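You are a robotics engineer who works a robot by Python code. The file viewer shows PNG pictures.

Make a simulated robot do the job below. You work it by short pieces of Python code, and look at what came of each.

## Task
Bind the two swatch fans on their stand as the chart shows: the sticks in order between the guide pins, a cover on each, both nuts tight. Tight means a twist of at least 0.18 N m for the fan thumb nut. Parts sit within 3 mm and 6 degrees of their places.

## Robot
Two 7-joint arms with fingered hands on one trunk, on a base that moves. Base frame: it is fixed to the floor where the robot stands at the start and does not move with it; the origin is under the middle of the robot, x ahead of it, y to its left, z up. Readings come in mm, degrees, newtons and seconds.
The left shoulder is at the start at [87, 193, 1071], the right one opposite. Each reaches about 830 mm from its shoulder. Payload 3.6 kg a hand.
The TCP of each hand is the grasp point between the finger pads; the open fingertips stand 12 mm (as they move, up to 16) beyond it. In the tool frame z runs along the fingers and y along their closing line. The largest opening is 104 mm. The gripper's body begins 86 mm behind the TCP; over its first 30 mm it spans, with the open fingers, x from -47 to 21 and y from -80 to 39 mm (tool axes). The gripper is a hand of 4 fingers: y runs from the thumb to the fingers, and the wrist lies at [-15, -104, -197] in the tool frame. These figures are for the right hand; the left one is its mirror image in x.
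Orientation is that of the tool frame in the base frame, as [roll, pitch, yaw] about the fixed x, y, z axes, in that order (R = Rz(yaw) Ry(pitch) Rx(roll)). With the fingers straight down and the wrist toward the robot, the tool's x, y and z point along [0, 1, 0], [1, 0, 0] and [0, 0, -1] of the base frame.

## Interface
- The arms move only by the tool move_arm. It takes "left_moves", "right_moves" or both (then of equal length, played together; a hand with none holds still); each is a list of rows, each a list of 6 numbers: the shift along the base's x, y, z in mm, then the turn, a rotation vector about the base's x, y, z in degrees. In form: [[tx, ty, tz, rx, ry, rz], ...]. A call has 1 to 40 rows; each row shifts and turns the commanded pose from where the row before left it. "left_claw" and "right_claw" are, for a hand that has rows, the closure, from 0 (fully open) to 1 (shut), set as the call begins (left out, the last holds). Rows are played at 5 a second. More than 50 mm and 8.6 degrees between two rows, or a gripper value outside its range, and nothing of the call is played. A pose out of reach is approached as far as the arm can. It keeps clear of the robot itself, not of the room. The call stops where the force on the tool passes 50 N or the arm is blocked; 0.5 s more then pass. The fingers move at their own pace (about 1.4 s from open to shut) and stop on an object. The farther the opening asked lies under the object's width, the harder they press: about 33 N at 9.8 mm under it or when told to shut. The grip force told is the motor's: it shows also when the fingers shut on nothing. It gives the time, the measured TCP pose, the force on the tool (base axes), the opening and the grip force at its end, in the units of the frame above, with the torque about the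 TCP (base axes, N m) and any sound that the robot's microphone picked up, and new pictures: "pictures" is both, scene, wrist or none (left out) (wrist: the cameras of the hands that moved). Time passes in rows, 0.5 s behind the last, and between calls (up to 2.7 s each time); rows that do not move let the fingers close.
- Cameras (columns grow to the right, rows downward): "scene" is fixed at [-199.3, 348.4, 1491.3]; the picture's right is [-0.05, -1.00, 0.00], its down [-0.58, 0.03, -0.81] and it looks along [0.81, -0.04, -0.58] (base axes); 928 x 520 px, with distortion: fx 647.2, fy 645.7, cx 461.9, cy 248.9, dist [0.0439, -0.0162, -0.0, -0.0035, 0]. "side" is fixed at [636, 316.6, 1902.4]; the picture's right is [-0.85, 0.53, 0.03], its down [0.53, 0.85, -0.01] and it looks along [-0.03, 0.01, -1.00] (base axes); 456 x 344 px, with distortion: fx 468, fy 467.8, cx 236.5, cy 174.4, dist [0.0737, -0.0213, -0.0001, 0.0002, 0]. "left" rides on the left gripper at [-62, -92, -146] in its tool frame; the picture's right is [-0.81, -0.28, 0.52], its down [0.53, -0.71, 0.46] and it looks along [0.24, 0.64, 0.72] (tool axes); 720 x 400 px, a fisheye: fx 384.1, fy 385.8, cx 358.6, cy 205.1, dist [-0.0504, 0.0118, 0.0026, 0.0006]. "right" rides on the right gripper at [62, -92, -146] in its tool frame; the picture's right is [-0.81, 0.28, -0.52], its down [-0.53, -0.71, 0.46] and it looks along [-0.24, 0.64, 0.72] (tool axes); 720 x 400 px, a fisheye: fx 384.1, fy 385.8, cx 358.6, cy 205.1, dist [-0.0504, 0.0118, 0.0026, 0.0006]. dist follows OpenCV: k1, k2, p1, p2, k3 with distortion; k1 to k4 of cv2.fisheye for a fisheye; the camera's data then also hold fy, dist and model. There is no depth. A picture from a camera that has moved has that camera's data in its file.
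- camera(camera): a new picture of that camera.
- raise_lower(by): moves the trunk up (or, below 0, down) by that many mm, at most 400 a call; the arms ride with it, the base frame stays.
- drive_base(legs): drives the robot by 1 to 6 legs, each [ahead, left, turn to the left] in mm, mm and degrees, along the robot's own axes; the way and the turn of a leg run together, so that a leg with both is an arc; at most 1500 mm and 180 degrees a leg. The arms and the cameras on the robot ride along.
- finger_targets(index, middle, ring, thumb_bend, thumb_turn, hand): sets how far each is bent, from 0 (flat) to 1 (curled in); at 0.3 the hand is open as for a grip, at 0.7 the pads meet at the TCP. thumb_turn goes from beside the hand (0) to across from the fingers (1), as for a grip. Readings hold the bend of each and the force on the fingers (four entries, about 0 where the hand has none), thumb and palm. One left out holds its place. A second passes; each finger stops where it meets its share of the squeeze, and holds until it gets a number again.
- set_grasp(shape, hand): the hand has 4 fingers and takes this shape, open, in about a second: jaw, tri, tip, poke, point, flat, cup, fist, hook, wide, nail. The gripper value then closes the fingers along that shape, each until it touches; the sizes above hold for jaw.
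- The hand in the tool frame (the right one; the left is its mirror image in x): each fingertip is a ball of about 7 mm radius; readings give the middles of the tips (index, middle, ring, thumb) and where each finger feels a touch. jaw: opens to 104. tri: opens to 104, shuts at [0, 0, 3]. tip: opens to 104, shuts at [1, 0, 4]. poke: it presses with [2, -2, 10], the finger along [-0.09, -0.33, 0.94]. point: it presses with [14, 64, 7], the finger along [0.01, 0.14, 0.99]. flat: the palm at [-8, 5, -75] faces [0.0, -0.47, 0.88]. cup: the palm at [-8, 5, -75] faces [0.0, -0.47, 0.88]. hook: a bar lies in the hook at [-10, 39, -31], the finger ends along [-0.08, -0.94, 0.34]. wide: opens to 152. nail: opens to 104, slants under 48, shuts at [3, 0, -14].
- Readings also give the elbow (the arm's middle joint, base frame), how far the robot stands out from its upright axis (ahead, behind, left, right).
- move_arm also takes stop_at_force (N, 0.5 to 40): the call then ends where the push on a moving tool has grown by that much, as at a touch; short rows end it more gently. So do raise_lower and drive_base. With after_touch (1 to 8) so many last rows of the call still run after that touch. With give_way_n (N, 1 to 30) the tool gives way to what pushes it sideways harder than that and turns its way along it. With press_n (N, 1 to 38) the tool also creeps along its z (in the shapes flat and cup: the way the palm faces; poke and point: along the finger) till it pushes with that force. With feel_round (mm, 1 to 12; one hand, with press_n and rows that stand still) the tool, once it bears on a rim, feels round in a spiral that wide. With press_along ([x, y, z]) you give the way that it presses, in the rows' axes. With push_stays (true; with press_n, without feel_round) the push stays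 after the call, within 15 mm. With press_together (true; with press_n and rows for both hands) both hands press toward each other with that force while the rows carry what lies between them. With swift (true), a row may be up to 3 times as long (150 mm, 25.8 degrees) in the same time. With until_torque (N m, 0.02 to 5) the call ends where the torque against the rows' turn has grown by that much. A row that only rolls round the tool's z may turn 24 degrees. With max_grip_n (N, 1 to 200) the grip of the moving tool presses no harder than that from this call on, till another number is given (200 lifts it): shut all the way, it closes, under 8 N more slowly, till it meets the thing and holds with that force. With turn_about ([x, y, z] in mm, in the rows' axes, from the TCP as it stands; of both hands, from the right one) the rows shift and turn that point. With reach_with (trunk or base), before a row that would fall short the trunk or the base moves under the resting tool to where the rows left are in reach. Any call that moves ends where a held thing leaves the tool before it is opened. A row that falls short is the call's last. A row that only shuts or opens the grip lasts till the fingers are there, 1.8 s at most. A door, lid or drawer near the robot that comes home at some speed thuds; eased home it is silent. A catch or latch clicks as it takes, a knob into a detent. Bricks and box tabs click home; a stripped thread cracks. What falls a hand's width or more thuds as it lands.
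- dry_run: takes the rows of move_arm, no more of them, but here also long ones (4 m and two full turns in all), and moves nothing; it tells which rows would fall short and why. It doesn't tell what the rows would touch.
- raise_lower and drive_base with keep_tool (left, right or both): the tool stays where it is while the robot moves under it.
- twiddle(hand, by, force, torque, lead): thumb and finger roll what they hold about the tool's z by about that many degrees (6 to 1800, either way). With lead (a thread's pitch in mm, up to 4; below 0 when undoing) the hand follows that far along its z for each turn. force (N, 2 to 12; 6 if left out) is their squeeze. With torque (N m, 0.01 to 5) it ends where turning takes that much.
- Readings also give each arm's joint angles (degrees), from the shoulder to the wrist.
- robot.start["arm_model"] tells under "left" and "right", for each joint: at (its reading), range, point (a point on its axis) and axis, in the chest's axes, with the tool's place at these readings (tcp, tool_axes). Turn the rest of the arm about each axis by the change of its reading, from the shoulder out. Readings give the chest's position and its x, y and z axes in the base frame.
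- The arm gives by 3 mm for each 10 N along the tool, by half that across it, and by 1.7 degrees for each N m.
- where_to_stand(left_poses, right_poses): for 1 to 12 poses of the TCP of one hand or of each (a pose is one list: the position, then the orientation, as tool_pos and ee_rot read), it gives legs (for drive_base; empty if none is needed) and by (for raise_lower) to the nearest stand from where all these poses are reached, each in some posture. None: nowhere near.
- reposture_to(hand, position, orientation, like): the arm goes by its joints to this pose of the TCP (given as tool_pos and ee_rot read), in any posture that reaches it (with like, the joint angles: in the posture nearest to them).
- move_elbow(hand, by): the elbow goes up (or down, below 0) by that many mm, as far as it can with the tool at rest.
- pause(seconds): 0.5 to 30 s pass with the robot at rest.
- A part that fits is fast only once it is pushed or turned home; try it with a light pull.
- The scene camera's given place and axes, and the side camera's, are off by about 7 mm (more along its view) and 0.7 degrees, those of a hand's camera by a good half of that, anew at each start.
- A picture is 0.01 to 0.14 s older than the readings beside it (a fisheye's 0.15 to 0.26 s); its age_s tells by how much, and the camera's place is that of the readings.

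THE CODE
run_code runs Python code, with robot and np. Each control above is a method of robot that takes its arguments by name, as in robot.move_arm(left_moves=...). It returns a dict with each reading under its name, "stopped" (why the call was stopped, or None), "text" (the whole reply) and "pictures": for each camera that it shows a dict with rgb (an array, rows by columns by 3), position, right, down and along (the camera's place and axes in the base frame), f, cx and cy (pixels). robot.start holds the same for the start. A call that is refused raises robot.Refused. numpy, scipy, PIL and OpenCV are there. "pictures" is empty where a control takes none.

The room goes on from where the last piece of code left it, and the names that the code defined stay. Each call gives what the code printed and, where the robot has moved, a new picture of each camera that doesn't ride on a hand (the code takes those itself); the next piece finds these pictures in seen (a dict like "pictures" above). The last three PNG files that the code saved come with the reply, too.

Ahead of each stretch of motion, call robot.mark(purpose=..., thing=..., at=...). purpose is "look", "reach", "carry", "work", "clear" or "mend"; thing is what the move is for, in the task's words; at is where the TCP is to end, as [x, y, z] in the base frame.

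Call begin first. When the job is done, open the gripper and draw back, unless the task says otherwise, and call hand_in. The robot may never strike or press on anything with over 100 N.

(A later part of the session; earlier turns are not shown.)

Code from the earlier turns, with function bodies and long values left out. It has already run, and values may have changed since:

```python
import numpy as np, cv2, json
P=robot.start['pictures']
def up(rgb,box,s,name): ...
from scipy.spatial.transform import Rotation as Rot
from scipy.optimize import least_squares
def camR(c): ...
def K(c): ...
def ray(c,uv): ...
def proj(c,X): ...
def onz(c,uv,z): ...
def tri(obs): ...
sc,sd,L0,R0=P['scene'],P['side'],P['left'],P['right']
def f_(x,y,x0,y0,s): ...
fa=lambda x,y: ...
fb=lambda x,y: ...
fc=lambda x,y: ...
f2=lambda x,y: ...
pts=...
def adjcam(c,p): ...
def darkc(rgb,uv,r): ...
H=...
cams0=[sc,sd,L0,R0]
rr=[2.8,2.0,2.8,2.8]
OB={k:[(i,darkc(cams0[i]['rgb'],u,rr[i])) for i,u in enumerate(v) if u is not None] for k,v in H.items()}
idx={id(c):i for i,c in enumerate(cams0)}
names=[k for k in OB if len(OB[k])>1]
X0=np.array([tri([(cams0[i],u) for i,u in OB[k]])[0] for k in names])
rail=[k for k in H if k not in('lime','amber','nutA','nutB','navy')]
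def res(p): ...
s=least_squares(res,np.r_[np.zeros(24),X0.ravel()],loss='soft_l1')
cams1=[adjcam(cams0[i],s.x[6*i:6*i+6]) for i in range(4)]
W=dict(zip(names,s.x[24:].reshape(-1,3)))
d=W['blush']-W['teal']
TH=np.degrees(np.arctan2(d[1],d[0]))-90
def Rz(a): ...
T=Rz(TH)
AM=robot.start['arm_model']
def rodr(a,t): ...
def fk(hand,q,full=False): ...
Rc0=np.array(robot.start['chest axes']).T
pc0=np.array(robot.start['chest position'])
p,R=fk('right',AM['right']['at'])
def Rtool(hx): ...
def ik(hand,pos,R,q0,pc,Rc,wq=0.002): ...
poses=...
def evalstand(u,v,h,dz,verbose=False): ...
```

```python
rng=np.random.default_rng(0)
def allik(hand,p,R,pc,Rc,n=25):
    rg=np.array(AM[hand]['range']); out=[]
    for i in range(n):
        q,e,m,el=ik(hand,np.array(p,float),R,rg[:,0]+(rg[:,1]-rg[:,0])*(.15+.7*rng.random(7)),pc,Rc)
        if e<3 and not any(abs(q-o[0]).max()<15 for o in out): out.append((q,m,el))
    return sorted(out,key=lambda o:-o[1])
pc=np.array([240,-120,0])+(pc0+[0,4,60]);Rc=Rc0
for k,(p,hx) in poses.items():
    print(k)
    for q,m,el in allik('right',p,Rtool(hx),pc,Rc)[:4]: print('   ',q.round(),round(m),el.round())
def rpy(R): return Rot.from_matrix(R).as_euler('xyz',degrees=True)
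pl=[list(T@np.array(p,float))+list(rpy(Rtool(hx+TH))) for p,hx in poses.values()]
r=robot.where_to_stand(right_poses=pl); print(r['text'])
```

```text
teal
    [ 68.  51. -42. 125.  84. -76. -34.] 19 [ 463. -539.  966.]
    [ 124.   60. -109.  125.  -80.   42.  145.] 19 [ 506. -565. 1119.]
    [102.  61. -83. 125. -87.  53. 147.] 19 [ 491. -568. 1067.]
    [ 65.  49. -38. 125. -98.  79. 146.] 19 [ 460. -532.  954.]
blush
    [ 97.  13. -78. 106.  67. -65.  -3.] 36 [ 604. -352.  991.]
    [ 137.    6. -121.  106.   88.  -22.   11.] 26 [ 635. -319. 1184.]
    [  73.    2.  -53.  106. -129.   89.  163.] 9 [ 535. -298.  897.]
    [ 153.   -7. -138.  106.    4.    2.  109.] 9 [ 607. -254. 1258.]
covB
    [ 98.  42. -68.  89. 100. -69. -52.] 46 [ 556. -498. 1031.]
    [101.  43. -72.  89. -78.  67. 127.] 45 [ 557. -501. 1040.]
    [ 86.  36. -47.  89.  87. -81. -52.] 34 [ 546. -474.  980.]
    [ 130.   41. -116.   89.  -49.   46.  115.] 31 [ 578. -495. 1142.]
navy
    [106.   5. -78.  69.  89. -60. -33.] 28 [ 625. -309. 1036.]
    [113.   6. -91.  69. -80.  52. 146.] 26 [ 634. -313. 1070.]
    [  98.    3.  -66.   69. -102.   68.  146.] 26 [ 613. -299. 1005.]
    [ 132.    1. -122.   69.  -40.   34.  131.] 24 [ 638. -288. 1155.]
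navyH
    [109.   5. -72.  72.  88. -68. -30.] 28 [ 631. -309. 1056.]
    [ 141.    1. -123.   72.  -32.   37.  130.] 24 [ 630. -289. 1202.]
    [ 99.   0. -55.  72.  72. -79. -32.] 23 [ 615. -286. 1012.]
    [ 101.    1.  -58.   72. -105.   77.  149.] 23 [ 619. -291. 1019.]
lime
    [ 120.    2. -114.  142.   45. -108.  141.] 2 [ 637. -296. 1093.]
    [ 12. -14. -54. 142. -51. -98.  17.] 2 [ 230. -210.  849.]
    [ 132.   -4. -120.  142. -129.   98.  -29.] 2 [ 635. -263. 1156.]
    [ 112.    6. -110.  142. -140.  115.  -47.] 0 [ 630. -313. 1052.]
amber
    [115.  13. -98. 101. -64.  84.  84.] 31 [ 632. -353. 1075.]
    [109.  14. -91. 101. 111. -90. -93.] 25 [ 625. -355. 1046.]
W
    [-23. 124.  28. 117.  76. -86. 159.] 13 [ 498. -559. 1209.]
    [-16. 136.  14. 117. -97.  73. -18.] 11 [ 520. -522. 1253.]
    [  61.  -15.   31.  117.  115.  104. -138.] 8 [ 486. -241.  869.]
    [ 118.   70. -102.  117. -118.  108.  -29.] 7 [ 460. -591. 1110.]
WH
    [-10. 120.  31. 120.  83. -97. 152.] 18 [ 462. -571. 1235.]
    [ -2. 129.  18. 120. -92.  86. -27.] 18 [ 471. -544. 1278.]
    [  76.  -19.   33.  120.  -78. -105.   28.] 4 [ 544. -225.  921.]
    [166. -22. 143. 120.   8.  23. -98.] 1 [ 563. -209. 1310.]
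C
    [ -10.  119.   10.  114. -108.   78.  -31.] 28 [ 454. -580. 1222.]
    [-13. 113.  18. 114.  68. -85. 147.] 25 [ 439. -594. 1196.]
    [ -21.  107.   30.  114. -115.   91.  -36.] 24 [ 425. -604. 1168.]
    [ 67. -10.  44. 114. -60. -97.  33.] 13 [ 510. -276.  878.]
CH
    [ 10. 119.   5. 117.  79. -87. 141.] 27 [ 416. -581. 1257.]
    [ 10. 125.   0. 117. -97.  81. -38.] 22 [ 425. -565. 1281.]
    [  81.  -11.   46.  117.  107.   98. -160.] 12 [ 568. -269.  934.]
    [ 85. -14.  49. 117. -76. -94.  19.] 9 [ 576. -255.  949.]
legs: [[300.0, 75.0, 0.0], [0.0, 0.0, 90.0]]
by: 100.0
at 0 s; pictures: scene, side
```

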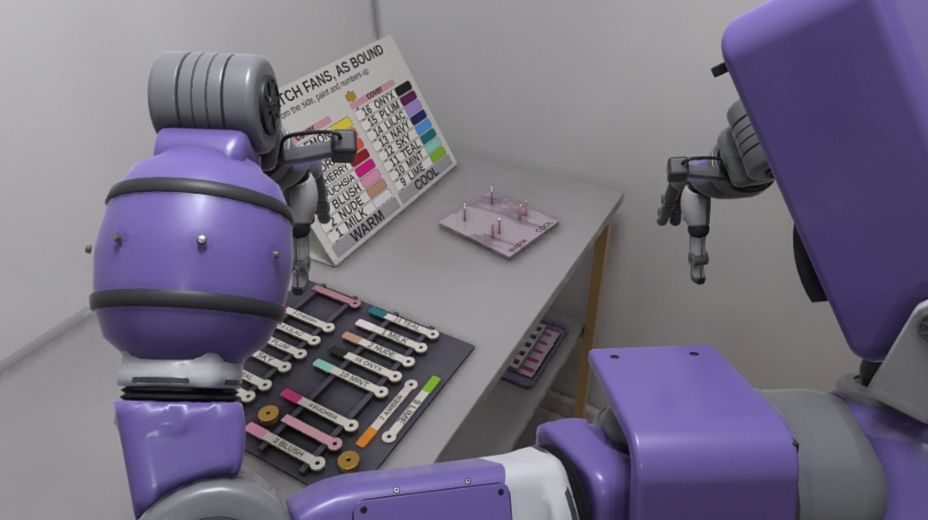

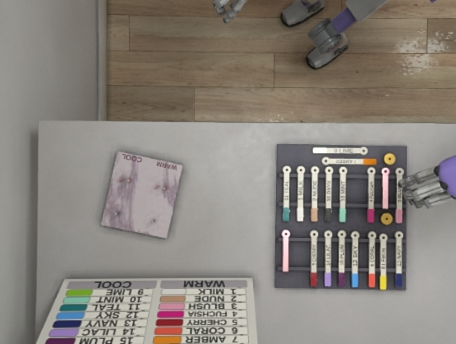

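```python
_,_,ps,ax=fk('right',AM['right']['at'],True)
def iksw(pos,R,sw,q0,pc,Rc,hand='right'):
    p_=Rc.T@(pos-pc); R_=Rc.T@R; q=np.array(q0,float); upv=Rc.T@np.array([0,0,1.])
    def swv(ps):
        n=ps[5]-ps[1]; n/=np.linalg.norm(n); a=-(upv-n*(n@upv)); a/=np.linalg.norm(a); b=np.cross(a,n); e=ps[3]-ps[1]
        return np.arctan2(e@b,e@a)
    for it in range(40):
        p,Rr,ps,ax=fk(hand,q,True); s0=swv(ps)
        e=np.r_[(p_-p)/300,Rot.from_matrix(R_@Rr.T).as_rotvec(),(np.radians(sw)-s0+np.pi)%(2*np.pi)-np.pi]
        if np.linalg.norm(e)<1e-3: break
        Js=[]
        for i in range(7):
            p2=ps.copy(); p2[i+1:]+=1e-4*np.cross(ax[i],ps[i+1:]-ps[i]); Js.append((swv(p2)-s0)/1e-4)
        J=np.vstack([np.cross(ax,p-ps).T/300,ax.T,Js])
        dq=J.T@np.linalg.solve(J@J.T+1e-4*np.eye(7),e); dq*=min(1,0.4/abs(dq).max()); q+=np.degrees(dq)
    q=(q+180)%360-180
    if q[5]<0: q[4]=(q[4]+360)%360-180;q[6]=(q[6]+360)%360-180;q[5]*=-1
    rg=np.array(AM[hand]['range'])
    return q,np.linalg.norm(e),np.minimum(q-rg[:,0],rg[:,1]-q),Rc@ps[3]+pc,np.degrees(s0)
print(iksw(Rc0@fk('right',AM['right']['at'])[0]+pc0,Rtool(90),-100,AM['right']['at'],pc0,Rc0))
def scan(sh,pitch,h=0,sws=(-30,-50,-70,-90,-110)):
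    Rc=Rz(h)@Rot.from_euler('y',pitch,degrees=True).as_matrix(); pc=np.array(sh)-Rc@np.array([20,-192.6,0]); print('shoulder',sh)
    for k,(p,hx) in poses.items():
        s_=[];q=[70,40,-50,100,-90,70,60]
        for sw in sws:
            q,e,m,el,_=iksw(np.array(p,float),Rtool(hx),sw,q,pc,Rc); s_.append('   X   ' if e>.01 else '%4d(j%d)'%(m.min(),m.argmin()+1))
        print('  %-6s'%k,*s_)
scan([330,-280,1250],10); scan([300,-280,1170],20); scan([300,-220,1250],10)
```

```text
(array([-110.22,  -60.87, -158.99,  114.76,   69.54,   59.34,  166.06]), np.float64(2.9311775945694266e-06), array([-44.22, -37.87, -11.99,  29.24,  94.46,  55.66,   5.94]), array([  25.31,   84.64, 1202.06]), np.float64(-100.000021633998))
shoulder [330, -280, 1250]
  teal    -11(j6)  -12(j2)  -21(j2)  -23(j2)  -18(j2)
  blush    -6(j5)  -18(j2)  -33(j2)  -46(j2)  -53(j2)
  covB     -6(j5)   -4(j5)   -6(j2)   -8(j2)   -5(j2)
  navy     -7(j5)  -15(j2)  -23(j2)  -28(j2)  -28(j2)
  navyH    -8(j2)  -19(j2)  -28(j2)  -33(j2)  -32(j2)
  lime     12(j4)    7(j7)   -6(j2)  -22(j2)  -39(j2)
  amber   -25(j6)  -18(j2)  -32(j2)  -44(j2)  -48(j2)
  W         6(j2)   -3(j2)   -8(j2)   -8(j2)   -2(j2)
  WH        7(j2)   -3(j2)  -10(j2)  -11(j2)   -6(j2)
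  C        13(j2)    6(j2)    3(j2)    4(j2)   11(j2)
  CH       14(j2)    6(j2)    1(j2)    2(j2)    7(j2)
shoulder [300, -280, 1170]
  teal    -22(j6)  -21(j6)  -21(j2)  -24(j2)  -19(j2)
  blush    -9(j2)  -24(j2)  -39(j2)  -52(j2)  -53(j2)
  covB     -7(j5)   -5(j6)   -6(j2)   -8(j2)   -5(j2)
  navy     -9(j5)  -17(j2)  -24(j2)  -28(j2)  -27(j2)
  navyH   -10(j2)  -20(j2)  -27(j2)  -31(j2)  -29(j2)
  lime      4(j4)   -7(j7)  -18(j2)  -32(j2)  -45(j2)
  amber   -36(j6)  -26(j6)  -37(j2)  -48(j2)  -49(j2)
  W         8(j2)   -2(j2)   -8(j2)   -9(j2)   -5(j2)
  WH       10(j2)   -1(j2)   -9(j2)  -11(j2)   -7(j2)
  C        16(j2)    7(j2)    3(j2)    3(j2)    8(j2)
  CH       15(j6)    9(j2)    3(j2)    1(j2)    5(j2)
shoulder [300, -220, 1250]
  teal    -14(j6)  -12(j6)  -10(j2)  -11(j2)   -5(j2)
  blush    -4(j5)  -18(j2)  -32(j2)  -42(j2)  -44(j2)
  covB     -8(j5)   -2(j5)    4(j2)    3(j2)    6(j2)
  navy     -6(j5)  -10(j2)  -17(j2)  -20(j2)  -19(j2)
  navyH    -7(j5)  -13(j2)  -21(j2)  -25(j2)  -24(j2)
  lime      4(j7)   -1(j7)  -17(j2)  -35(j2)  -53(j2)
  amber   -26(j6)  -17(j2)  -30(j2)  -39(j2)  -40(j2)
  W        14(j2)    6(j2)    2(j2)    3(j2)    8(j2)
  WH       15(j2)    5(j2)    0(j2)    0(j2)    5(j2)
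  C        22(j2)   17(j2)   15(j2)   16(j2)   21(j2)
  CH       24(j2)   17(j2)   13(j2)   13(j2)   18(j7)
at 0 s; pictures: none, as the robot has not moved
```

```python
S=(10,30,50,70,90,110)
scan([330,-280,1250],10,sws=S); scan([300,-280,1170],20,sws=S); scan([300,-200,1250],10,sws=S); scan([330,-180,1170],20,sws=S);scan([330,-180,1280],0,sws=S)
```

```text
shoulder [330, -280, 1250]
  teal      6(j6)   20(j6)   31(j4)   31(j4)   31(j4)   27(j3)
  blush    19(j5)   23(j7)   12(j7)    2(j7)   -7(j7)    4(j7)
  covB     13(j6)   24(j6)   36(j6)   49(j6)   60(j3)   33(j3)
  navy     12(j2)   20(j2)   26(j2)   29(j2)   29(j2)   26(j2)
  navyH    12(j2)   21(j2)   28(j2)   30(j7)   31(j7)   29(j2)
  lime     11(j5)    1(j5)  -10(j5)   -8(j5)    3(j5)    6(j3)
  amber   -18(j6)   -7(j6)    7(j6)   22(j6)   36(j6)   24(j3)
  W         6(j6)   -3(j5)   -9(j5)    4(j6)   13(j6)   25(j6)
  WH       -6(j6)  -13(j6)  -13(j6)   -6(j6)    5(j6)   19(j6)
  C        11(j5)   -4(j5)  -10(j5)    5(j5)   19(j6)   30(j6)
  CH        1(j6)   -6(j5)   -5(j5)    1(j6)   11(j6)   16(j3)
shoulder [300, -280, 1170]
  teal     -2(j6)   12(j6)   28(j4)   28(j4)   28(j4)   23(j3)
  blush    17(j2)   19(j7)   10(j7)    2(j7)   -2(j7)   -6(j7)
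  covB      6(j6)   17(j6)   30(j6)   43(j6)   55(j6)   32(j3)
  navy     10(j2)   18(j2)   25(j2)   28(j2)   29(j2)   26(j2)
  navyH    10(j2)   18(j2)   25(j2)   30(j2)   31(j2)   29(j2)
  lime      4(j4)   -4(j5)  -12(j5)    1(j6)    4(j4)    4(j4)
  amber   -29(j6)  -15(j6)    0(j6)   14(j6)   29(j6)   29(j3)
  W        -4(j6)  -10(j6)  -10(j6)   -4(j6)    6(j6)   20(j6)
  WH      -16(j6)  -23(j6)  -22(j6)  -13(j6)    0(j6)   13(j3)
  C         2(j6)   -6(j5)   -5(j5)    3(j6)   13(j6)   24(j3)
  CH       -8(j6)  -14(j6)  -13(j6)   -5(j6)    6(j6)    0(j3)
shoulder [300, -200, 1250]
  teal      0(j6)   13(j6)   29(j6)   41(j4)   41(j4)   35(j3)
  blush    23(j6)   34(j7)   25(j7)   17(j7)   11(j7)    5(j7)
  covB     12(j6)   21(j6)   31(j6)   42(j6)   52(j6)   38(j3)
  navy     18(j2)   26(j2)   33(j2)   37(j2)   38(j2)   31(j3)
  navyH    18(j2)   28(j2)   35(j2)   40(j2)   41(j2)   32(j3)
  lime      3(j5)    0(j5)   -6(j5)  -13(j5)  -11(j5)   -4(j5)
  amber   -25(j6)  -13(j6)    0(j6)   15(j6)   30(j6)   25(j3)
  W        11(j5)   -4(j5)   -9(j5)    7(j5)   21(j6)   31(j6)
  WH        2(j6)   -6(j5)   -4(j5)    3(j6)   13(j6)   25(j3)
  C         9(j5)   -6(j5)   -9(j5)    6(j5)   21(j5)   34(j5)
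  CH        9(j5)   -8(j5)   -5(j5)   12(j5)   21(j6)   27(j3)
shoulder [330, -180, 1170]
  teal    -12(j6)    3(j6)   20(j6)   28(j4)   28(j4)   17(j3)
  blush     9(j6)   22(j6)   14(j7)    7(j7)    1(j7)   -5(j7)
  covB     -1(j6)   10(j6)   23(j6)   36(j6)   49(j6)   32(j3)
  navy     15(j6)   26(j6)   35(j7)   33(j7)   35(j7)   31(j3)
  navyH     8(j6)   20(j6)   30(j7)   28(j7)   31(j7)   33(j3)
  lime    -10(j4)  -10(j4)  -10(j4)  -13(j5)  -10(j4)  -10(j4)
  amber   -38(j6)  -23(j6)   -6(j6)   10(j6)   27(j6)   26(j3)
  W         4(j6)   -6(j5)   -5(j5)    5(j6)   14(j6)   22(j3)
  WH       -7(j6)  -12(j6)  -11(j6)   -3(j6)    8(j6)  -11(j3)
  C         7(j5)   -9(j5)   -5(j5)   11(j5)   23(j6)   25(j3)
  CH        1(j6)  -11(j5)    0(j6)    5(j6)   16(j6)   29(j6)
shoulder [330, -180, 1280]
  teal      1(j6)   14(j6)   29(j6)   41(j4)   41(j4)   41(j4)
  blush    24(j5)   34(j5)   27(j7)   18(j7)    8(j7)   -4(j7)
  covB     12(j6)   21(j6)   32(j6)   43(j6)   54(j6)   40(j3)
  navy     21(j2)   30(j2)   38(j2)   42(j2)   43(j2)   29(j3)
  navyH    21(j2)   31(j6)   40(j2)   39(j7)   40(j7)   30(j3)
  lime      6(j5)    4(j5)    0(j5)   -5(j5)  -12(j5)  -12(j5)
  amber   -22(j6)  -11(j6)    2(j6)   17(j6)   33(j6)   23(j3)
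  W        11(j5)   -4(j5)  -11(j5)    3(j5)   18(j5)   31(j5)
  WH        8(j6)   -6(j5)   -7(j5)    8(j6)   17(j6)   28(j6)
  C         8(j5)   -5(j5)  -11(j5)    3(j5)   17(j5)   30(j5)
  CH        7(j5)   -8(j5)   -6(j5)    9(j5)   23(j5)   35(j6)
at 0 s; pictures: none, as the robot has not moved
```

```python
def pathscan(sh,pitch,sws=(70,85,100,115),verbose=False):
    Rc=Rot.from_euler('y',pitch,degrees=True).as_matrix(); pc=np.array(sh)-Rc@np.array([20,-192.6,0]); out=[]
    for a,b in (('teal','WH'),('blush','WH'),('navy','CH'),('lime','CH'),('amber','WH')):
        mm=[]
        for sw in sws:
            q=[100,40,-80,100,-90,70,60];m_=[]
            for t in np.linspace(0,1,6):
                pa=np.array(poses[a][0],float); pa[2]+=30
                p=pa*(1-t)+t*np.array(poses[b][0]); hx=poses[a][1]*(1-t)+t*poses[b][1]
                q,e,m,el,_=iksw(p,Rtool(hx),sw,q,pc,Rc); m_.append(-99 if e>.01 else m.min())
            mm.append(int(min(m_)))
        out.append(f'{a}:{mm}')
    print(sh,*out)
for z,pt in((1180,20),(1250,10),(1300,0)):
  for u in (270,320):
    for v in (-200,-260,-320): pathscan([u,v,z],pt)
```

```text
[270, -200, 1180] teal:[-2, 5, 15, -31] blush:[-2, 5, 9, 0] navy:[-7, -4, 0, -6] lime:[-5, -5, -5, -14] amber:[-20, -8, 2, 6]
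[270, -260, 1180] teal:[-8, 0, -3, -11] blush:[-8, 0, 5, 8] navy:[0, 5, 10, 1] lime:[-2, -1, -1, -2] amber:[-20, -8, 3, 10]
[270, -320, 1180] teal:[-13, -4, 6, 3] blush:[-13, -4, 2, 6] navy:[-7, 1, 11, 5] lime:[-9, 0, 3, 3] amber:[-21, -9, 2, 14]
[320, -200, 1180] teal:[-4, 3, -13, -88] blush:[-4, 0, -2, -15] navy:[-1, 5, 10, -29] lime:[-13, -13, -57, -107] amber:[-22, -9, 3, -9]
[320, -260, 1180] teal:[-11, -2, -7, -30] blush:[-11, -5, -5, -1] navy:[-3, 5, 9, -19] lime:[-9, -9, -9, -20] amber:[-21, -9, 2, 0]
[320, -320, 1180] teal:[-17, -6, 0, -5] blush:[-17, -6, -2, 0] navy:[-10, 0, 9, -8] lime:[-14, -6, -5, -8] amber:[-23, -10, 2, 7]
[270, -200, 1250] teal:[5, 11, 15, 0] blush:[4, 8, 9, 5] navy:[-2, -6, -1, 4] lime:[-11, -6, -2, 1] amber:[-13, -2, 8, 18]
[270, -260, 1250] teal:[-1, 4, -1, -5] blush:[-1, 6, 8, 6] navy:[-4, 3, 10, 13] lime:[-6, 0, 6, 6] amber:[-13, -2, 8, 18]
[270, -320, 1250] teal:[-6, -3, 7, 5] blush:[-6, 1, 7, 10] navy:[0, 4, 4, 3] lime:[-1, 5, 10, 10] amber:[-13, -3, 7, 19]
[320, -200, 1250] teal:[2, 9, 10, -23] blush:[0, 3, 0, -7] navy:[-5, 3, 11, -3] lime:[-14, -12, -7, -14] amber:[-14, -3, 8, 8]
[320, -260, 1250] teal:[-3, 1, -7, -1] blush:[-3, -2, -6, 0] navy:[3, 7, 11, 3] lime:[-9, -1, 0, 0] amber:[-14, -3, 7, 11]
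[320, -320, 1250] teal:[-9, 0, 4, -1] blush:[-9, -6, -3, 3] navy:[-2, 5, 12, 7] lime:[-4, 0, 2, 2] amber:[-16, -4, 7, 14]
[270, -200, 1300] teal:[2, 7, 7, 6] blush:[-1, 1, 1, -2] navy:[1, -5, -3, 3] lime:[-15, -12, -8, -4] amber:[-7, 2, 12, 22]
[270, -260, 1300] teal:[0, 3, 0, -4] blush:[-3, 1, 0, 0] navy:[-7, 0, 9, 9] lime:[-12, -5, 1, 6] amber:[-7, 2, 12, 21]
[270, -320, 1300] teal:[-2, -6, 3, -2] blush:[-3, 1, 3, 3] navy:[-99, -99, -99, -99] lime:[-6, 2, 9, 9] amber:[-7, 1, 11, 20]
[320, -200, 1300] teal:[0, 3, 2, 0] blush:[-6, -4, -6, -10] navy:[-7, 1, 4, 2] lime:[-14, -15, -13, -8] amber:[-9, 1, 12, 19]
[320, -260, 1300] teal:[-3, -1, -6, -5] blush:[-8, -5, -6, -7] navy:[-2, 1, 3, 2] lime:[-15, -7, 0, 1] amber:[-9, 1, 11, 19]
[320, -320, 1300] teal:[-7, -4, -3, -9] blush:[-7, -4, -6, 0] navy:[-4, 1, 5, 4] lime:[-6, 3, 10, 4] amber:[-10, 0, 11, 19]
at 0 s; pictures: none, as the robot has not moved
```

```python
def show(sh,pitch,a,b,sw,ha=None,hb=None,bow=0,n=9):
    Rc=Rot.from_euler('y',pitch,degrees=True).as_matrix(); pc=np.array(sh)-Rc@np.array([20,-192.6,0]); q=[100,40,-80,100,-90,70,60]
    ha=poses[a][1] if ha is None else ha; hb=poses[b][1] if hb is None else hb; print(sh,a,b,sw,ha,hb,bow)
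    for t in np.linspace(0,1,n):
        pa=np.array(poses[a][0],float); pa[2]+=30
        p=pa*(1-t)+t*np.array(poses[b][0])+[bow*4*t*(1-t),0,0]; hx=ha*(1-t)+t*hb
        q,e,m,el,_=iksw(p,Rtool(hx),sw,q,pc,Rc); print('  ',round(hx),q.round(),round(e,2),int(m.min()),'j',m.argmin()+1,el.round())
sh=[280,-250,1250]
show(sh,10,'teal','WH',100);show(sh,10,'teal','WH',100,hb=347.5);show(sh,10,'blush','WH',100);show(sh,10,'blush','WH',100,hb=347.5);show(sh,10,'teal','WH',40)
```

```text
[280, -250, 1250] teal WH 100 180 -12.5 0
   180 [  81.   60. -100.  105.  -72.   43.  119.] 0.0 39 j 4 [ 450. -505. 1185.]
   156 [ 74.  69. -94. 112. -90.  34. 148.] 0.0 23 j 7 [ 403. -532. 1189.]
   132 [  64.   76.  -84.  119. -118.   32. -172.] 0.0 0 j 7 [ 365. -546. 1192.]
   108 [  54.   80.  -75.  124. -142.   40. -134.] 0.0 19 j 4 [ 344. -552. 1195.]
   84 [  56.   80.  -76.  127. -152.   54. -106.] 0.0 11 j 5 [ 343. -553. 1199.]
   60 [  68.   79.  -87.  126. -152.   70.  -85.] 0.0 11 j 5 [ 357. -550. 1203.]
   36 [  78.   75.  -95.  121. -145.   83.  -68.] 0.0 18 j 5 [ 379. -544. 1207.]
   12 [  84.   71.  -98.  112. -135.   92.  -53.] 0.0 22 j 6 [ 401. -536. 1211.]
   -12 [  87.   67.  -98.   99. -124.   99.  -42.] 0.0 15 j 6 [ 422. -527. 1213.]
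[280, -250, 1250] teal WH 100 180 347.5 0
   180 [  81.   60. -100.  105.  -72.   43.  119.] 0.0 39 j 4 [ 450. -505. 1185.]
   201 [ 82.  57. -98.  95. -62.  61.  91.] 0.0 48 j 3 [ 463. -497. 1187.]
   222 [ 84.  54. -98.  86. -61.  77.  71.] 0.0 37 j 6 [ 479. -484. 1189.]
   243 [ 86.  51. -98.  79. -65.  91.  52.] 0.0 24 j 6 [ 493. -473. 1191.]
   264 [ 87.  49. -99.  77. -74. 101.  34.] 0.0 14 j 6 [ 499. -467. 1194.]
   285 [ 88.  50. -99.  80. -85. 106.  16.] 0.0 9 j 6 [ 496. -471. 1198.]
   306 [ 88.  54. -99.  85. -97. 108.  -3.] 0.0 7 j 6 [ 482. -485. 1203.]
   327 [  88.   60.  -99.   93. -111.  106.  -22.] 0.0 9 j 6 [ 458. -505. 1208.]
   348 [  87.   67.  -98.   99. -123.   99.  -42.] 0.0 15 j 6 [ 422. -527. 1213.]
[280, -250, 1250] blush WH 100 180 -12.5 0
   180 [  89.   19. -111.   96.  -94.   31.  165.] 0.0 6 j 7 [ 577. -326. 1184.]
   156 [  90.   32. -112.  112. -130.   35. -148.] 0.0 24 j 7 [ 551. -395. 1189.]
   132 [  89.   43. -113.  122. -149.   47. -117.] 0.0 14 j 5 [ 519. -444. 1192.]
   108 [  88.   51. -113.  129. -157.   60.  -97.] 0.0 7 j 5 [ 489. -477. 1194.]
   84 [  87.   58. -111.  131. -157.   73.  -82.] 0.0 7 j 5 [ 463. -499. 1197.]
   60 [  87.   62. -109.  130. -151.   83.  -68.] 0.0 12 j 5 [ 444. -513. 1202.]
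   36 [  87.   66. -105.  124. -143.   90.  -57.] 0.0 19 j 4 [ 429. -522. 1207.]
   12 [  87.   67. -101.  114. -133.   95.  -48.] 0.0 19 j 6 [ 421. -527. 1211.]
   -12 [  87.   67.  -98.   99. -123.   99.  -42.] 0.0 15 j 6 [ 422. -527. 1213.]
[280, -250, 1250] blush WH 100 180 347.5 0
   180 [  89.   19. -111.   96.  -94.   31.  165.] 0.0 6 j 7 [ 577. -326. 1184.]
   201 [  89.   26. -108.   93.  -67.   44.  119.] 0.0 38 j 3 [ 565. -364. 1187.]
   222 [  89.   30. -106.   87.  -59.   62.   91.] 0.0 41 j 3 [ 557. -384. 1190.]
   243 [  89.   33. -104.   83.  -60.   80.   69.] 0.0 35 j 6 [ 551. -396. 1192.]
   264 [  90.   36. -103.   81.  -67.   93.   49.] 0.0 21 j 6 [ 544. -410. 1195.]
   285 [  90.   41. -103.   83.  -78.  103.   29.] 0.0 12 j 6 [ 530. -431. 1199.]
   306 [  90.   47. -102.   89.  -92.  107.    7.] 0.0 7 j 6 [ 507. -461. 1204.]
   327 [  89.   57. -101.   95. -108.  107.  -16.] 0.0 8 j 6 [ 471. -495. 1209.]
   348 [  87.   67.  -98.   99. -123.   99.  -42.] 0.0 15 j 6 [ 422. -527. 1213.]
[280, -250, 1250] teal WH 40 180 -12.5 0
   180 [  25.   33.  -16.  105. -109.   92.  118.] 0.0 23 j 6 [ 376. -413. 1000.]
   156 [  15.   35.   -5.  112. -116.   84.  135.] 0.0 30 j 6 [ 332. -425.  995.]
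   132 [   7.   34.    2.  119. -126.   79.  155.] 0.0 16 j 7 [ 297. -427.  992.]
   108 [   3.   34.    6.  124. -140.   77.  177.] 0.0 -5 j 7 [ 276. -425.  990.]
   84 [   2.   34.    6.  127. -155.   81. -159.] 0.0 8 j 5 [ 272. -426.  991.]
   60 [   5.   35.    3.  126. -168.   90. -137.] 0.0 -3 j 5 [ 288. -428.  992.]
   36 [  12.   36.   -1.  121. -176.  102. -118.] 0.0 -11 j 5 [ 317. -432.  998.]
   12 [  20.   37.   -4.  112. -179.  114. -101.] 0.0 -15 j 5 [ 354. -435. 1008.]
   -12 [  30.   38.   -7.   99. -179.  123.  -85.] 0.0 -15 j 5 [ 392. -438. 1026.]
at 0 s; pictures: none, as the robot has not moved
```

```python
def pathscan(sh,pitch,sws=(70,85,100,115)):
    Rc=Rot.from_euler('y',pitch,degrees=True).as_matrix(); pc=np.array(sh)-Rc@np.array([20,-192.6,0]); out=[]
    for a,b,ha,hb,bow in (('teal','WH',180,347.5,-70),('blush','WH',180,347.5,-70),('navy','CH',180,347.5,-90),('lime','CH',90,-12.5,40),('amber','WH',270,347.5,-20)):
        mm=[]
        for sw in sws:
            q=[100,40,-80,100,-90,70,60];m_=[]
            for t in np.linspace(0,1,6):
                pa=np.array(poses[a][0],float); pa[2]+=30*(t>0)
                p=pa*(1-t)+t*np.array(poses[b][0])+[bow*4*t*(1-t),0,0]; hx=ha*(1-t)+t*hb
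                q,e,m,el,_=iksw(p,Rtool(hx),sw,q,pc,Rc); m_.append((-99 if e>.01 else int(m.min()),m.argmin()+1))
            mm.append('%d/%d'%min(m_))
        out.append(f'{a}:'+','.join(mm))
    print(sh,*out)
for z,pt in((1200,20),(1250,10),(1300,0)):
  for u in (280,330,380):
    for v in (-200,-260,-320): pathscan([u,v,z],pt)
```

```text
[280, -200, 1200] teal:-17/6,-6/6,4/6,7/3 blush:-19/6,-8/6,3/6,7/3 navy:-16/6,-6/6,4/6,1/3 lime:-10/5,-4/5,0/4,-3/3 amber:-19/6,-7/6,4/6,7/3
[280, -260, 1200] teal:-19/6,-8/6,3/6,10/3 blush:-20/6,-8/6,3/6,5/7 navy:-19/6,-8/6,3/6,2/3 lime:-4/5,3/4,3/4,2/3 amber:-19/6,-7/6,4/6,10/3
[280, -320, 1200] teal:-20/6,-8/6,3/6,14/3 blush:-20/6,-7/6,1/7,3/7 navy:-20/6,-8/6,3/6,6/3 lime:-6/6,2/6,9/4,6/3 amber:-20/6,-8/6,3/6,14/3
[330, -200, 1200] teal:-19/6,-8/6,4/6,-9/3 blush:-21/6,-9/6,-5/7,-8/3 navy:-18/6,-7/6,4/6,-27/3 lime:-15/5,-8/4,-8/4,-27/3 amber:-20/6,-8/6,5/6,-8/3
[330, -260, 1200] teal:-21/6,-9/6,3/6,0/3 blush:-21/6,-8/6,-2/7,0/3 navy:-21/6,-9/6,3/6,-19/3 lime:-5/5,-4/4,-4/4,-19/3 amber:-20/6,-8/6,3/6,0/3
[330, -320, 1200] teal:-21/6,-8/6,4/6,7/3 blush:-20/6,-7/6,0/7,7/3 navy:-21/6,-8/6,4/6,-8/3 lime:-8/6,-1/6,1/4,-8/3 amber:-22/6,-9/6,3/6,7/3
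[380, -200, 1200] teal:-20/6,-8/6,-105/1,-28/3 blush:-22/6,-9/6,-104/1,-28/3 navy:-19/6,-8/6,4/6,-80/1 lime:-15/5,-15/4,-15/4,-86/1 amber:-21/6,-8/6,-104/1,-28/3
[380, -260, 1200] teal:-22/6,-9/6,3/6,-17/3 blush:-22/6,-9/6,4/6,-17/3 navy:-22/6,-9/6,3/6,-95/1 lime:-10/4,-10/4,-10/4,-95/1 amber:-22/6,-10/6,3/6,-17/3
[380, -320, 1200] teal:-22/6,-8/6,5/6,-1/3 blush:-20/6,-7/6,5/6,-1/3 navy:-22/6,-9/6,4/6,-32/3 lime:-14/6,-6/6,-6/4,-32/3 amber:-23/6,-9/6,3/6,-1/3
[280, -200, 1250] teal:-12/6,-2/6,8/6,17/3 blush:-14/6,-3/6,7/6,17/3 navy:-10/6,-1/6,8/6,16/3 lime:-15/5,-11/5,-6/5,-2/5 amber:-14/6,-3/6,8/6,17/3
[280, -260, 1250] teal:-14/6,-3/6,7/6,17/3 blush:-15/6,-4/6,7/6,9/7 navy:-13/6,-3/6,7/6,14/3 lime:-10/5,-3/5,3/5,7/3 amber:-14/6,-2/6,8/6,17/3
[280, -320, 1250] teal:-15/6,-4/6,7/6,18/3 blush:-15/6,-3/6,6/7,7/7 navy:-99/2,-99/2,-99/2,-99/5 lime:-4/5,4/5,11/5,10/3 amber:-14/6,-4/6,7/6,18/3
[330, -200, 1250] teal:-13/6,-3/6,7/6,6/3 blush:-16/6,-4/6,-3/7,0/7 navy:-12/6,-3/6,8/6,-3/3 lime:-15/5,-14/5,-8/5,-5/3 amber:-15/6,-3/6,8/6,6/3
[330, -260, 1250] teal:-16/6,-4/6,7/6,9/3 blush:-16/6,-4/6,-4/7,8/7 navy:-15/6,-4/6,7/6,0/3 lime:-11/5,-3/5,2/4,0/3 amber:-15/6,-4/6,7/6,9/3
[330, -320, 1250] teal:-16/6,-4/6,8/6,13/3 blush:-16/6,-7/7,0/7,9/7 navy:-16/6,-4/6,7/6,4/3 lime:-3/5,3/6,6/4,4/3 amber:-16/6,-5/6,7/6,13/3
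[380, -200, 1250] teal:-15/6,-4/6,7/6,-17/3 blush:-17/6,-7/7,6/6,-17/3 navy:-14/6,-4/6,7/6,-98/1 lime:-14/5,-14/5,-11/5,-98/1 amber:-16/6,-4/6,7/6,-17/3
[380, -260, 1250] teal:-17/6,-5/6,6/6,-2/3 blush:-18/6,-5/6,8/6,-2/3 navy:-17/6,-5/6,6/6,-24/3 lime:-11/5,-3/4,-3/4,-24/3 amber:-16/6,-5/6,6/6,-2/3
[380, -320, 1250] teal:-17/6,-5/6,8/6,6/3 blush:-16/6,-2/6,8/6,6/3 navy:-17/6,-5/6,7/6,-14/3 lime:-7/6,-1/6,0/4,-14/3 amber:-18/6,-6/6,7/6,6/3
[280, -200, 1300] teal:-6/6,2/6,12/6,23/6 blush:-8/6,1/6,11/6,20/3 navy:-5/6,3/6,12/6,23/6 lime:-14/5,-15/5,-11/5,-7/5 amber:-8/6,1/6,12/6,21/3
[280, -260, 1300] teal:-8/6,0/6,11/6,22/6 blush:-9/6,0/6,11/6,17/7 navy:-7/6,1/6,11/6,11/2 lime:-15/5,-8/5,-1/5,3/3 amber:-8/6,1/6,12/6,20/3
[280, -320, 1300] teal:-9/6,0/6,11/6,22/3 blush:-10/6,0/6,12/6,17/7 navy:-99/5,-99/4,-99/5,-99/2 lime:-9/5,0/5,6/5,5/3 amber:-9/6,0/6,11/6,19/2
[330, -200, 1300] teal:-8/6,1/6,11/6,22/3 blush:-10/6,0/6,0/7,-1/7 navy:-6/6,1/6,12/6,23/6 lime:-13/5,-15/5,-13/5,-6/5 amber:-10/6,0/6,12/6,18/3
[330, -260, 1300] teal:-10/6,0/6,11/6,20/3 blush:-11/6,0/6,-7/7,8/7 navy:-9/6,0/6,11/6,21/3 lime:-15/5,-8/5,0/5,-2/3 amber:-9/6,0/6,11/6,17/3
[330, -320, 1300] teal:-11/6,0/6,11/6,19/3 blush:-10/6,-2/7,-4/7,7/7 navy:-11/6,0/6,11/6,13/2 lime:-8/5,0/5,8/3,1/3 amber:-11/6,0/6,10/6,17/3
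[380, -200, 1300] teal:-9/6,0/6,11/6,17/3 blush:-11/6,-5/7,5/7,13/3 navy:-8/6,0/6,11/6,21/3 lime:-11/5,-15/5,-14/5,-13/3 amber:-11/6,0/6,11/6,14/3
[380, -260, 1300] teal:-11/6,-1/6,10/6,15/3 blush:-12/6,0/6,11/6,13/5 navy:-11/6,-1/6,10/6,13/3 lime:-15/5,-9/5,-2/3,-8/3 amber:-10/6,-1/6,10/6,14/3
[380, -320, 1300] teal:-12/6,0/6,11/6,12/7 blush:-11/6,1/6,11/6,14/3 navy:-12/6,0/6,11/6,14/3 lime:-7/5,2/5,2/3,-2/3 amber:-12/6,-1/6,10/6,15/3
at 0 s; pictures: none, as the robot has not moved
```

```python
robot.mark(purpose='reach',thing='swatch sticks on the tray',at=[450,410,950])
r=robot.raise_lower(by=190,keep_tool='right'); print(r['text'])
```

```text
t: 3.5
left_tool_pos: [324.0, 483.8, 1315.4]
left_ee_rot: [179.9, 0.2, 89.9]
left_ft_force: [-0.6, 0.3, -0.1]
left_wrist_torque: [-0.01, 0.0, -0.01]
left_width: 103.6
left_grasp_force: 0.1
left_shape: jaw
left_bend: [0.3, 0.3, 0.3, 0.3, 0.97]
left_finger forces: [0.1, 0.1, 0.0, 0.1, 0.0, 0.0]
left_fingertips: [[-5.7, 58.3, 3.2], [11.0, 58.7, 3.6], [27.8, 60.1, -0.1], [-0.4, -58.6, 1.9]]
left_joint angles: [75.4, 102.7, -16.3, 99.4, 102.6, -93.1, 5.8]
left_elbow: [1.0, 496.3, 1322.8]
right_tool_pos: [414.8, 65.1, 1046.9]
right_ee_rot: [-179.9, 0.1, 90.1]
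right_ft_force: [-0.7, 0.3, -0.3]
right_wrist_torque: [0.01, 0.0, 0.0]
right_width: 103.5
right_grasp_force: 0.0
right_shape: jaw
right_bend: [0.3, 0.3, 0.3, 0.3, 0.97]
right_finger forces: [0.1, 0.1, 0.0, 0.1, 0.0, 0.0]
right_fingertips: [[6.4, 57.9, 4.0], [-10.6, 58.8, 3.8], [-28.1, 58.9, 0.1], [0.1, -58.5, 1.6]]
right_joint angles: [113.9, 12.4, -100.5, 116.6, -123.9, 89.1, -72.7]
right_elbow: [349.3, -230.4, 1297.3]
trunk travel left (down, up): [-490.0, 46.0]
robot x, y, heading: [0.3, -4.4, -0.1]
stands out: [491.0, 260.0, 575.0, 295.0]
chest position: [21.0, 0.6, 1271.0]
chest axes: [[0.9553, 0.0, -0.2958], [0.0, 1.0, 0.0], [0.2958, -0.0001, 0.9553]]
at 3 s; pictures: scene, side
```

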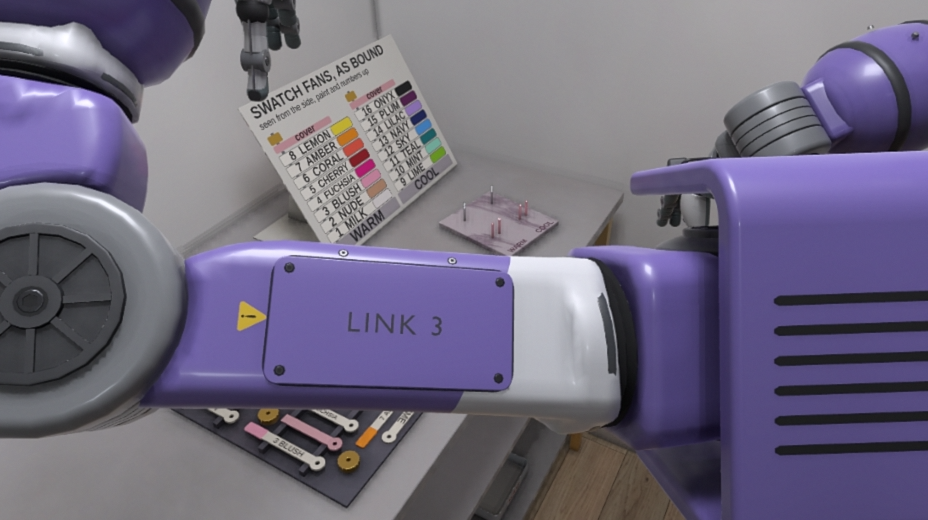

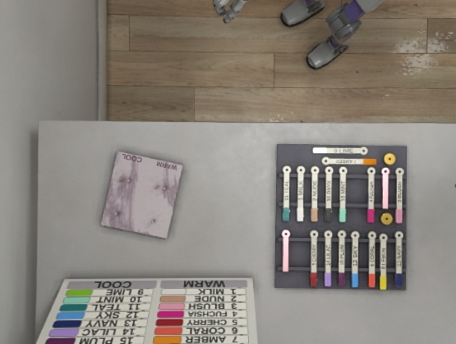

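```python
seen_side1=seen['side']
tgt=(T@np.array([250,-78,0.]))[:2]; x,y,h=r['robot x, y, heading']
th=np.radians(TH-h); d=Rz(-h)[:2,:2]@(tgt-[x,y])
V=np.array([[np.sin(th),-(1-np.cos(th))],[1-np.cos(th),np.sin(th)]])/th
leg=np.linalg.solve(V,d); print(tgt,leg)
r=robot.drive_base(legs=[[float(leg[0]),float(leg[1]),float(TH-h)]]); print(r['text'])
```

```text
[200.11 168.94] [269.72  58.53]
t: 10.5
left_tool_pos: [-13.1, 706.7, 1317.2]
left_ee_rot: [179.8, 0.1, 145.3]
left_ft_force: [-0.8, -0.7, -0.5]
left_wrist_torque: [0.01, 0.02, 0.0]
left_width: 103.6
left_grasp_force: 0.1
left_shape: jaw
left_bend: [0.3, 0.3, 0.3, 0.3, 0.97]
left_finger forces: [0.0, 0.0, 0.1, 0.0, 0.1, 0.0]
left_fingertips: [[-5.7, 58.3, 3.2], [11.0, 58.7, 3.6], [27.8, 60.1, -0.1], [-0.4, -58.6, 1.9]]
left_joint angles: [75.6, 102.8, -16.6, 99.5, 102.7, -92.9, 5.7]
left_elbow: [-209.6, 452.0, 1320.8]
right_tool_pos: [382.3, 542.3, 1047.0]
right_ee_rot: [-179.9, 0.0, 145.2]
right_ft_force: [-0.3, 0.2, 0.5]
right_wrist_torque: [-0.03, 0.05, -0.01]
right_width: 103.5
right_grasp_force: 0.0
right_shape: jaw
right_bend: [0.3, 0.3, 0.3, 0.3, 0.97]
right_finger forces: [0.1, 0.0, 0.0, 0.0, 0.0, 0.0]
right_fingertips: [[6.4, 57.9, 4.0], [-10.6, 58.8, 3.8], [-28.1, 58.9, 0.1], [0.1, -58.5, 1.6]]
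right_joint angles: [114.0, 12.4, -100.4, 116.7, -123.8, 89.2, -72.7]
right_elbow: [587.4, 322.7, 1295.7]
trunk travel left (down, up): [-490.0, 47.0]
robot x, y, heading: [195.8, 166.1, 55.4]
stands out: [491.0, 260.0, 575.0, 295.0]
chest position: [209.5, 181.4, 1271.6]
chest axes: [[0.545, 0.7845, -0.2959], [-0.8213, 0.5705, 0.0], [0.1688, 0.243, 0.9552]]
stops so far: 1
stopped in leg 1: the robot was blocked (the scanner: something stands in the base's way); the commanded pose is now the measured one
at 10 s; pictures: scene, side
```

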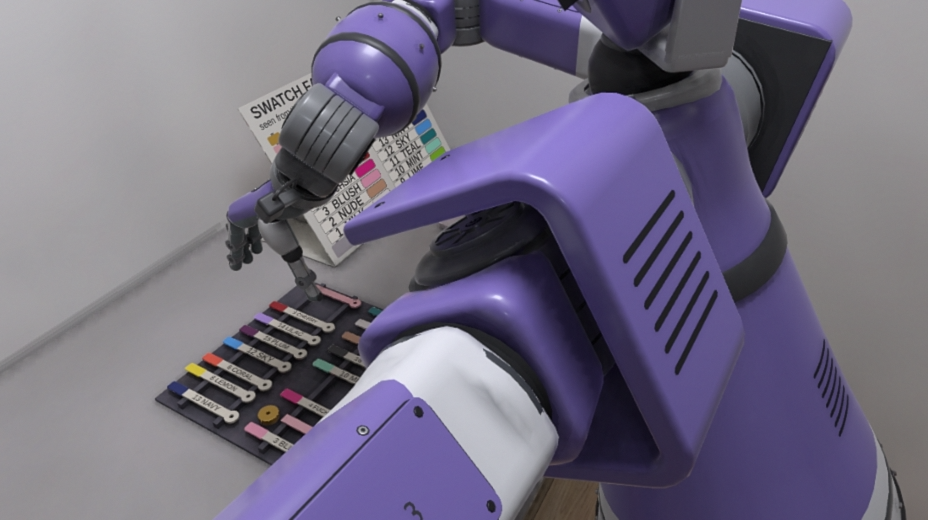

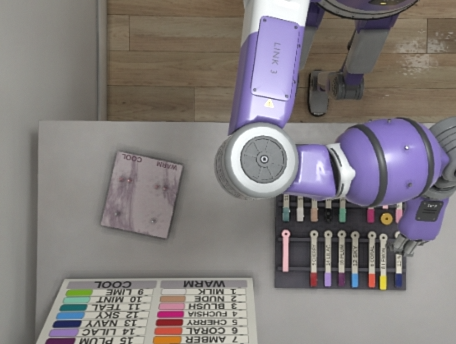

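```python
LOG=[]
def Rof(r,hand='right'): return Rot.from_euler('xyz',r[hand+'_ee_rot'],degrees=True).as_matrix()
def snap(tag='',save='a.png'):
    q=robot.camera(camera='right'); c=q['pictures']['right']; c=dict(c); c['tag']=tag
    c['tp']=np.array(q['right_tool_pos']) if 'right_tool_pos' in q else None
    c['tR']=Rof(q) if 'right_ee_rot' in q else None
    LOG.append(c)
    if save: up(c['rgb'],(0,0,720,400),2,save)
    return c,q
c,q=snap('afterdrive'); print(q.keys()); print({k:v for k,v in c.items() if k!='rgb'})
cur_p=np.array(r['right_tool_pos']); cur_R=Rof(r)
def hx_of(R): return np.degrees(np.arctan2(R[1,0],R[0,0]))-TH
def dry(wps,verbose=True):
    p=cur_p.copy(); h=hx_of(cur_R); rows=[]
    for (pt,hx,n) in wps:
        pn=T@np.array(pt,float)
        for i in range(n): rows.append([float(a) for a in list((pn-p)/n)+[0,0,(hx-h)/n]])
        p=pn;h=hx
    o=robot.dry_run(right_moves=rows); print(o['text']); return o
print(T.T@cur_p,hx_of(cur_R))
dry([([628,-188,900],180,4),([628,-188,840],180,1),([628,-188,900],180,1),([580,-350,920],265,4),([656,-506,920],347.5,4),([656,-506,835],347.5,2)])
dry([([628,-188,900],180,4),([628,-188,840],180,1),([628,-188,900],180,1),([680,-350,920],85,4),([656,-506,920],-12.5,4),([656,-506,835],-12.5,2)])
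```

```text
dict_keys(['stopped', 'text', 'taken', 'pictures'])
{'position': array([ 277.2,  503.6, 1192.5]), 'right': array([ 0.82, -0.24,  0.52]), 'down': array([ 0.03, -0.89, -0.46]), 'along': array([ 0.57,  0.39, -0.72]), 'f': 384.1, 'cx': 358.6, 'cy': 205.1, 'fy': 385.8, 'dist': array([-0.05,  0.01,  0.  ,  0.  ]), 'model': 'fisheye', 'age_s': 0.182, 'tag': 'afterdrive', 'tp': None, 'tR': None}
[ 662.78  -31.07 1047.  ] 87.69868518614584
right hand would fall short: row 4, 5, 6, 7, 8, 9, 10, 11, 12, 13, 14, 15, 16 (row 4: joint 3, 7 at its end (1 is at the shoulder); short by 41.0 mm and 17.0 degrees; another posture of the arm reaches the last pose; with reach_with the robot looks for a place from which the rows are in reach)
right fingertips at the last pose, as now bent (base frame): [[824.0, 246.0, 831.0], [813.0, 233.0, 830.0], [801.0, 221.0, 834.0], [737.0, 324.0, 832.0]]
right hand would fall short: row 4, 5, 6, 7 (row 4: joint 3, 7 at its end (1 is at the shoulder); short by 41.0 mm and 17.0 degrees; another posture of the arm reaches the last pose; with reach_with the robot looks for a place from which the rows are in reach)
right fingertips at the last pose, as now bent (base frame): [[824.0, 246.0, 831.0], [813.0, 233.0, 830.0], [801.0, 221.0, 834.0], [737.0, 324.0, 832.0]]
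at 10 s; pictures: scene, side, a.png
```

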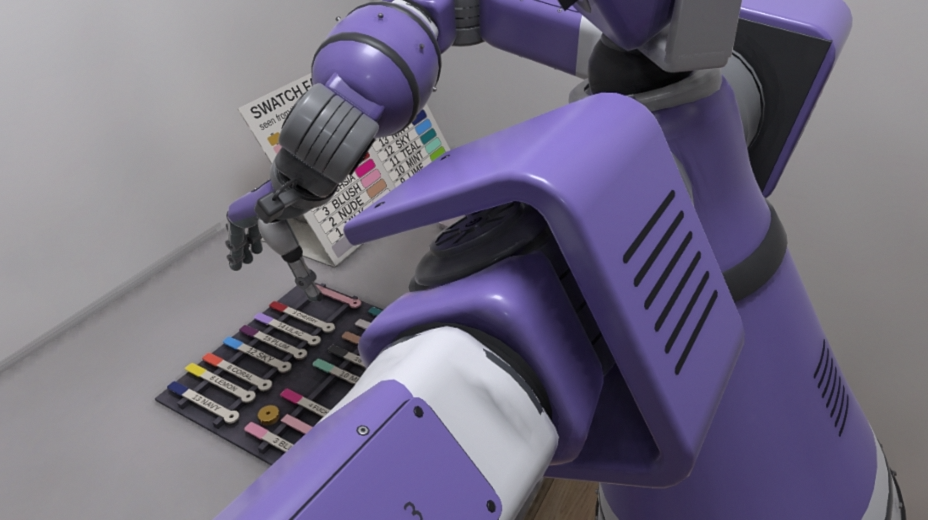

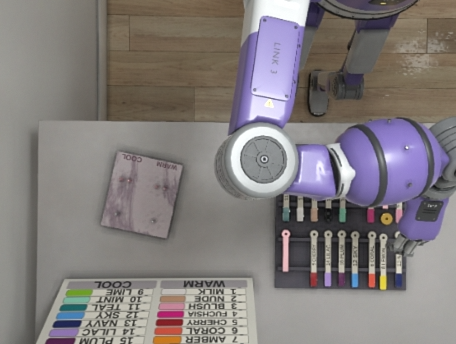

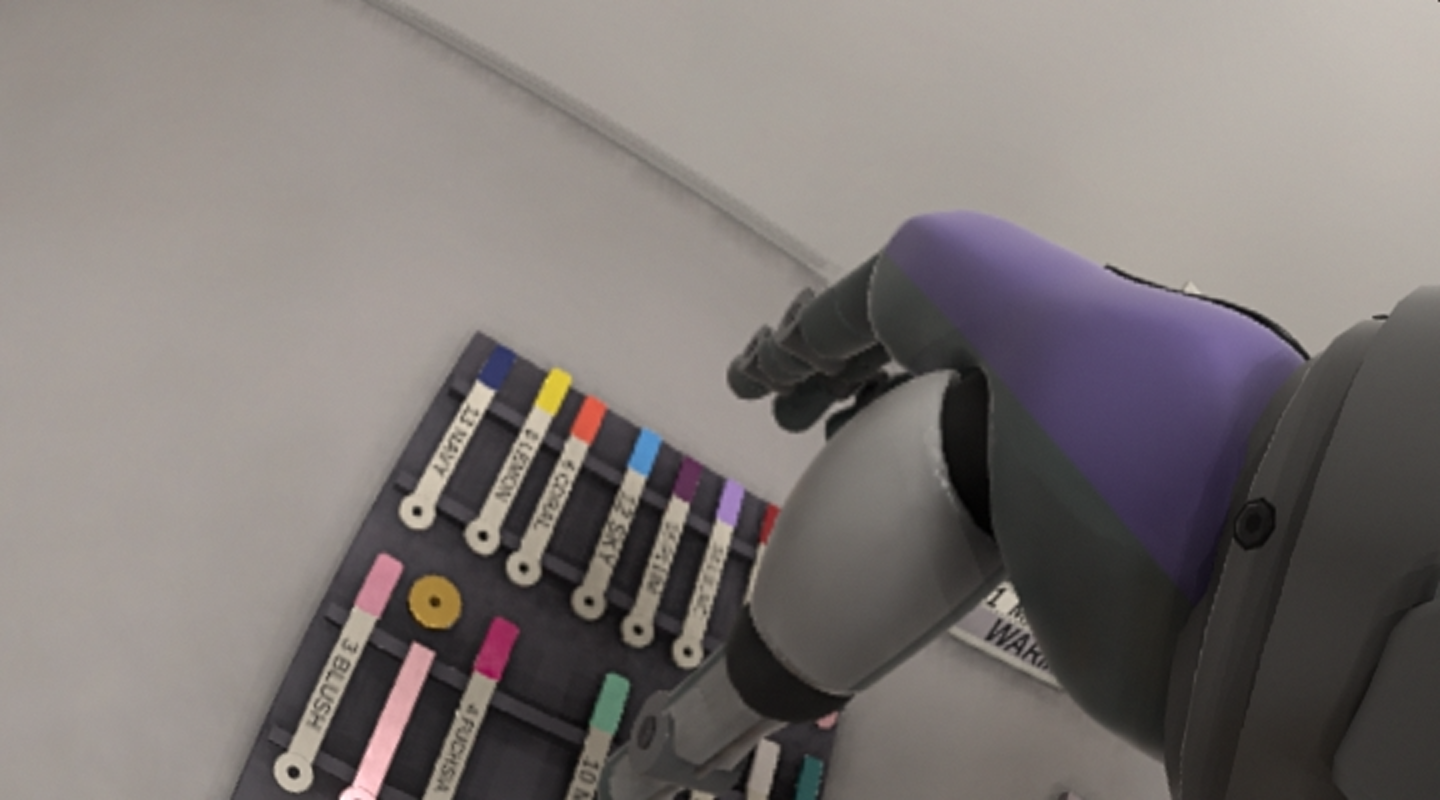

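```python
lime=[([536,-88,900],90,2),([536,-88,830],90,1),([536,-88,900],90,1),([620,-340,920],40,3),([640,-584,920],-12.5,3),([640,-584,835],-12.5,1),([640,-584,920],-12.5,1)]
def cyc(p,h,pl,bow=-70):
    mid=[(p[0]+pl[0])/2+bow,(p[1]+pl[1])/2,920]
    return [(mid,(h-12.5)/2,3),([p[0],p[1],900],h,3),([p[0],p[1],835],h,1),([p[0],p[1],900],h,1),(mid,(h-12.5)/2,3),([pl[0],pl[1],920],-12.5,3),([pl[0],pl[1],835],-12.5,1),([pl[0],pl[1],920],-12.5,1)]
for nm,p,h,pl in (('mint',[628,-92],-180,[640,-584]),('teal',[628,-220],-180,[640,-584]),('navy',[772,35],-180,[640,-584]),('blush',[628,35],-180,[656,-506]),('amber',[561,-84],-90,[656,-506]),('covB',[772,-220],-180,[656,-506])):
    print(nm); dry(lime+cyc(p,h,pl))
```

```text
mint
every row is in reach
right fingertips at the last pose, as now bent (base frame): [[882.0, 190.0, 917.0], [870.0, 177.0, 916.0], [858.0, 165.0, 920.0], [795.0, 268.0, 918.0]]
teal
every row is in reach
right fingertips at the last pose, as now bent (base frame): [[882.0, 190.0, 917.0], [870.0, 177.0, 916.0], [858.0, 165.0, 920.0], [795.0, 268.0, 918.0]]
navy
every row is in reach
right fingertips at the last pose, as now bent (base frame): [[882.0, 190.0, 917.0], [870.0, 177.0, 916.0], [858.0, 165.0, 920.0], [795.0, 268.0, 918.0]]
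blush
every row is in reach
right fingertips at the last pose, as now bent (base frame): [[824.0, 246.0, 917.0], [813.0, 233.0, 916.0], [801.0, 221.0, 920.0], [737.0, 324.0, 918.0]]
amber
every row is in reach
right fingertips at the last pose, as now bent (base frame): [[825.0, 245.0, 917.0], [813.0, 232.0, 916.0], [801.0, 220.0, 920.0], [738.0, 324.0, 918.0]]
covB
every row is in reach
right fingertips at the last pose, as now bent (base frame): [[825.0, 246.0, 917.0], [813.0, 233.0, 916.0], [801.0, 221.0, 920.0], [738.0, 324.0, 918.0]]
at 10 s; pictures: scene, side
```

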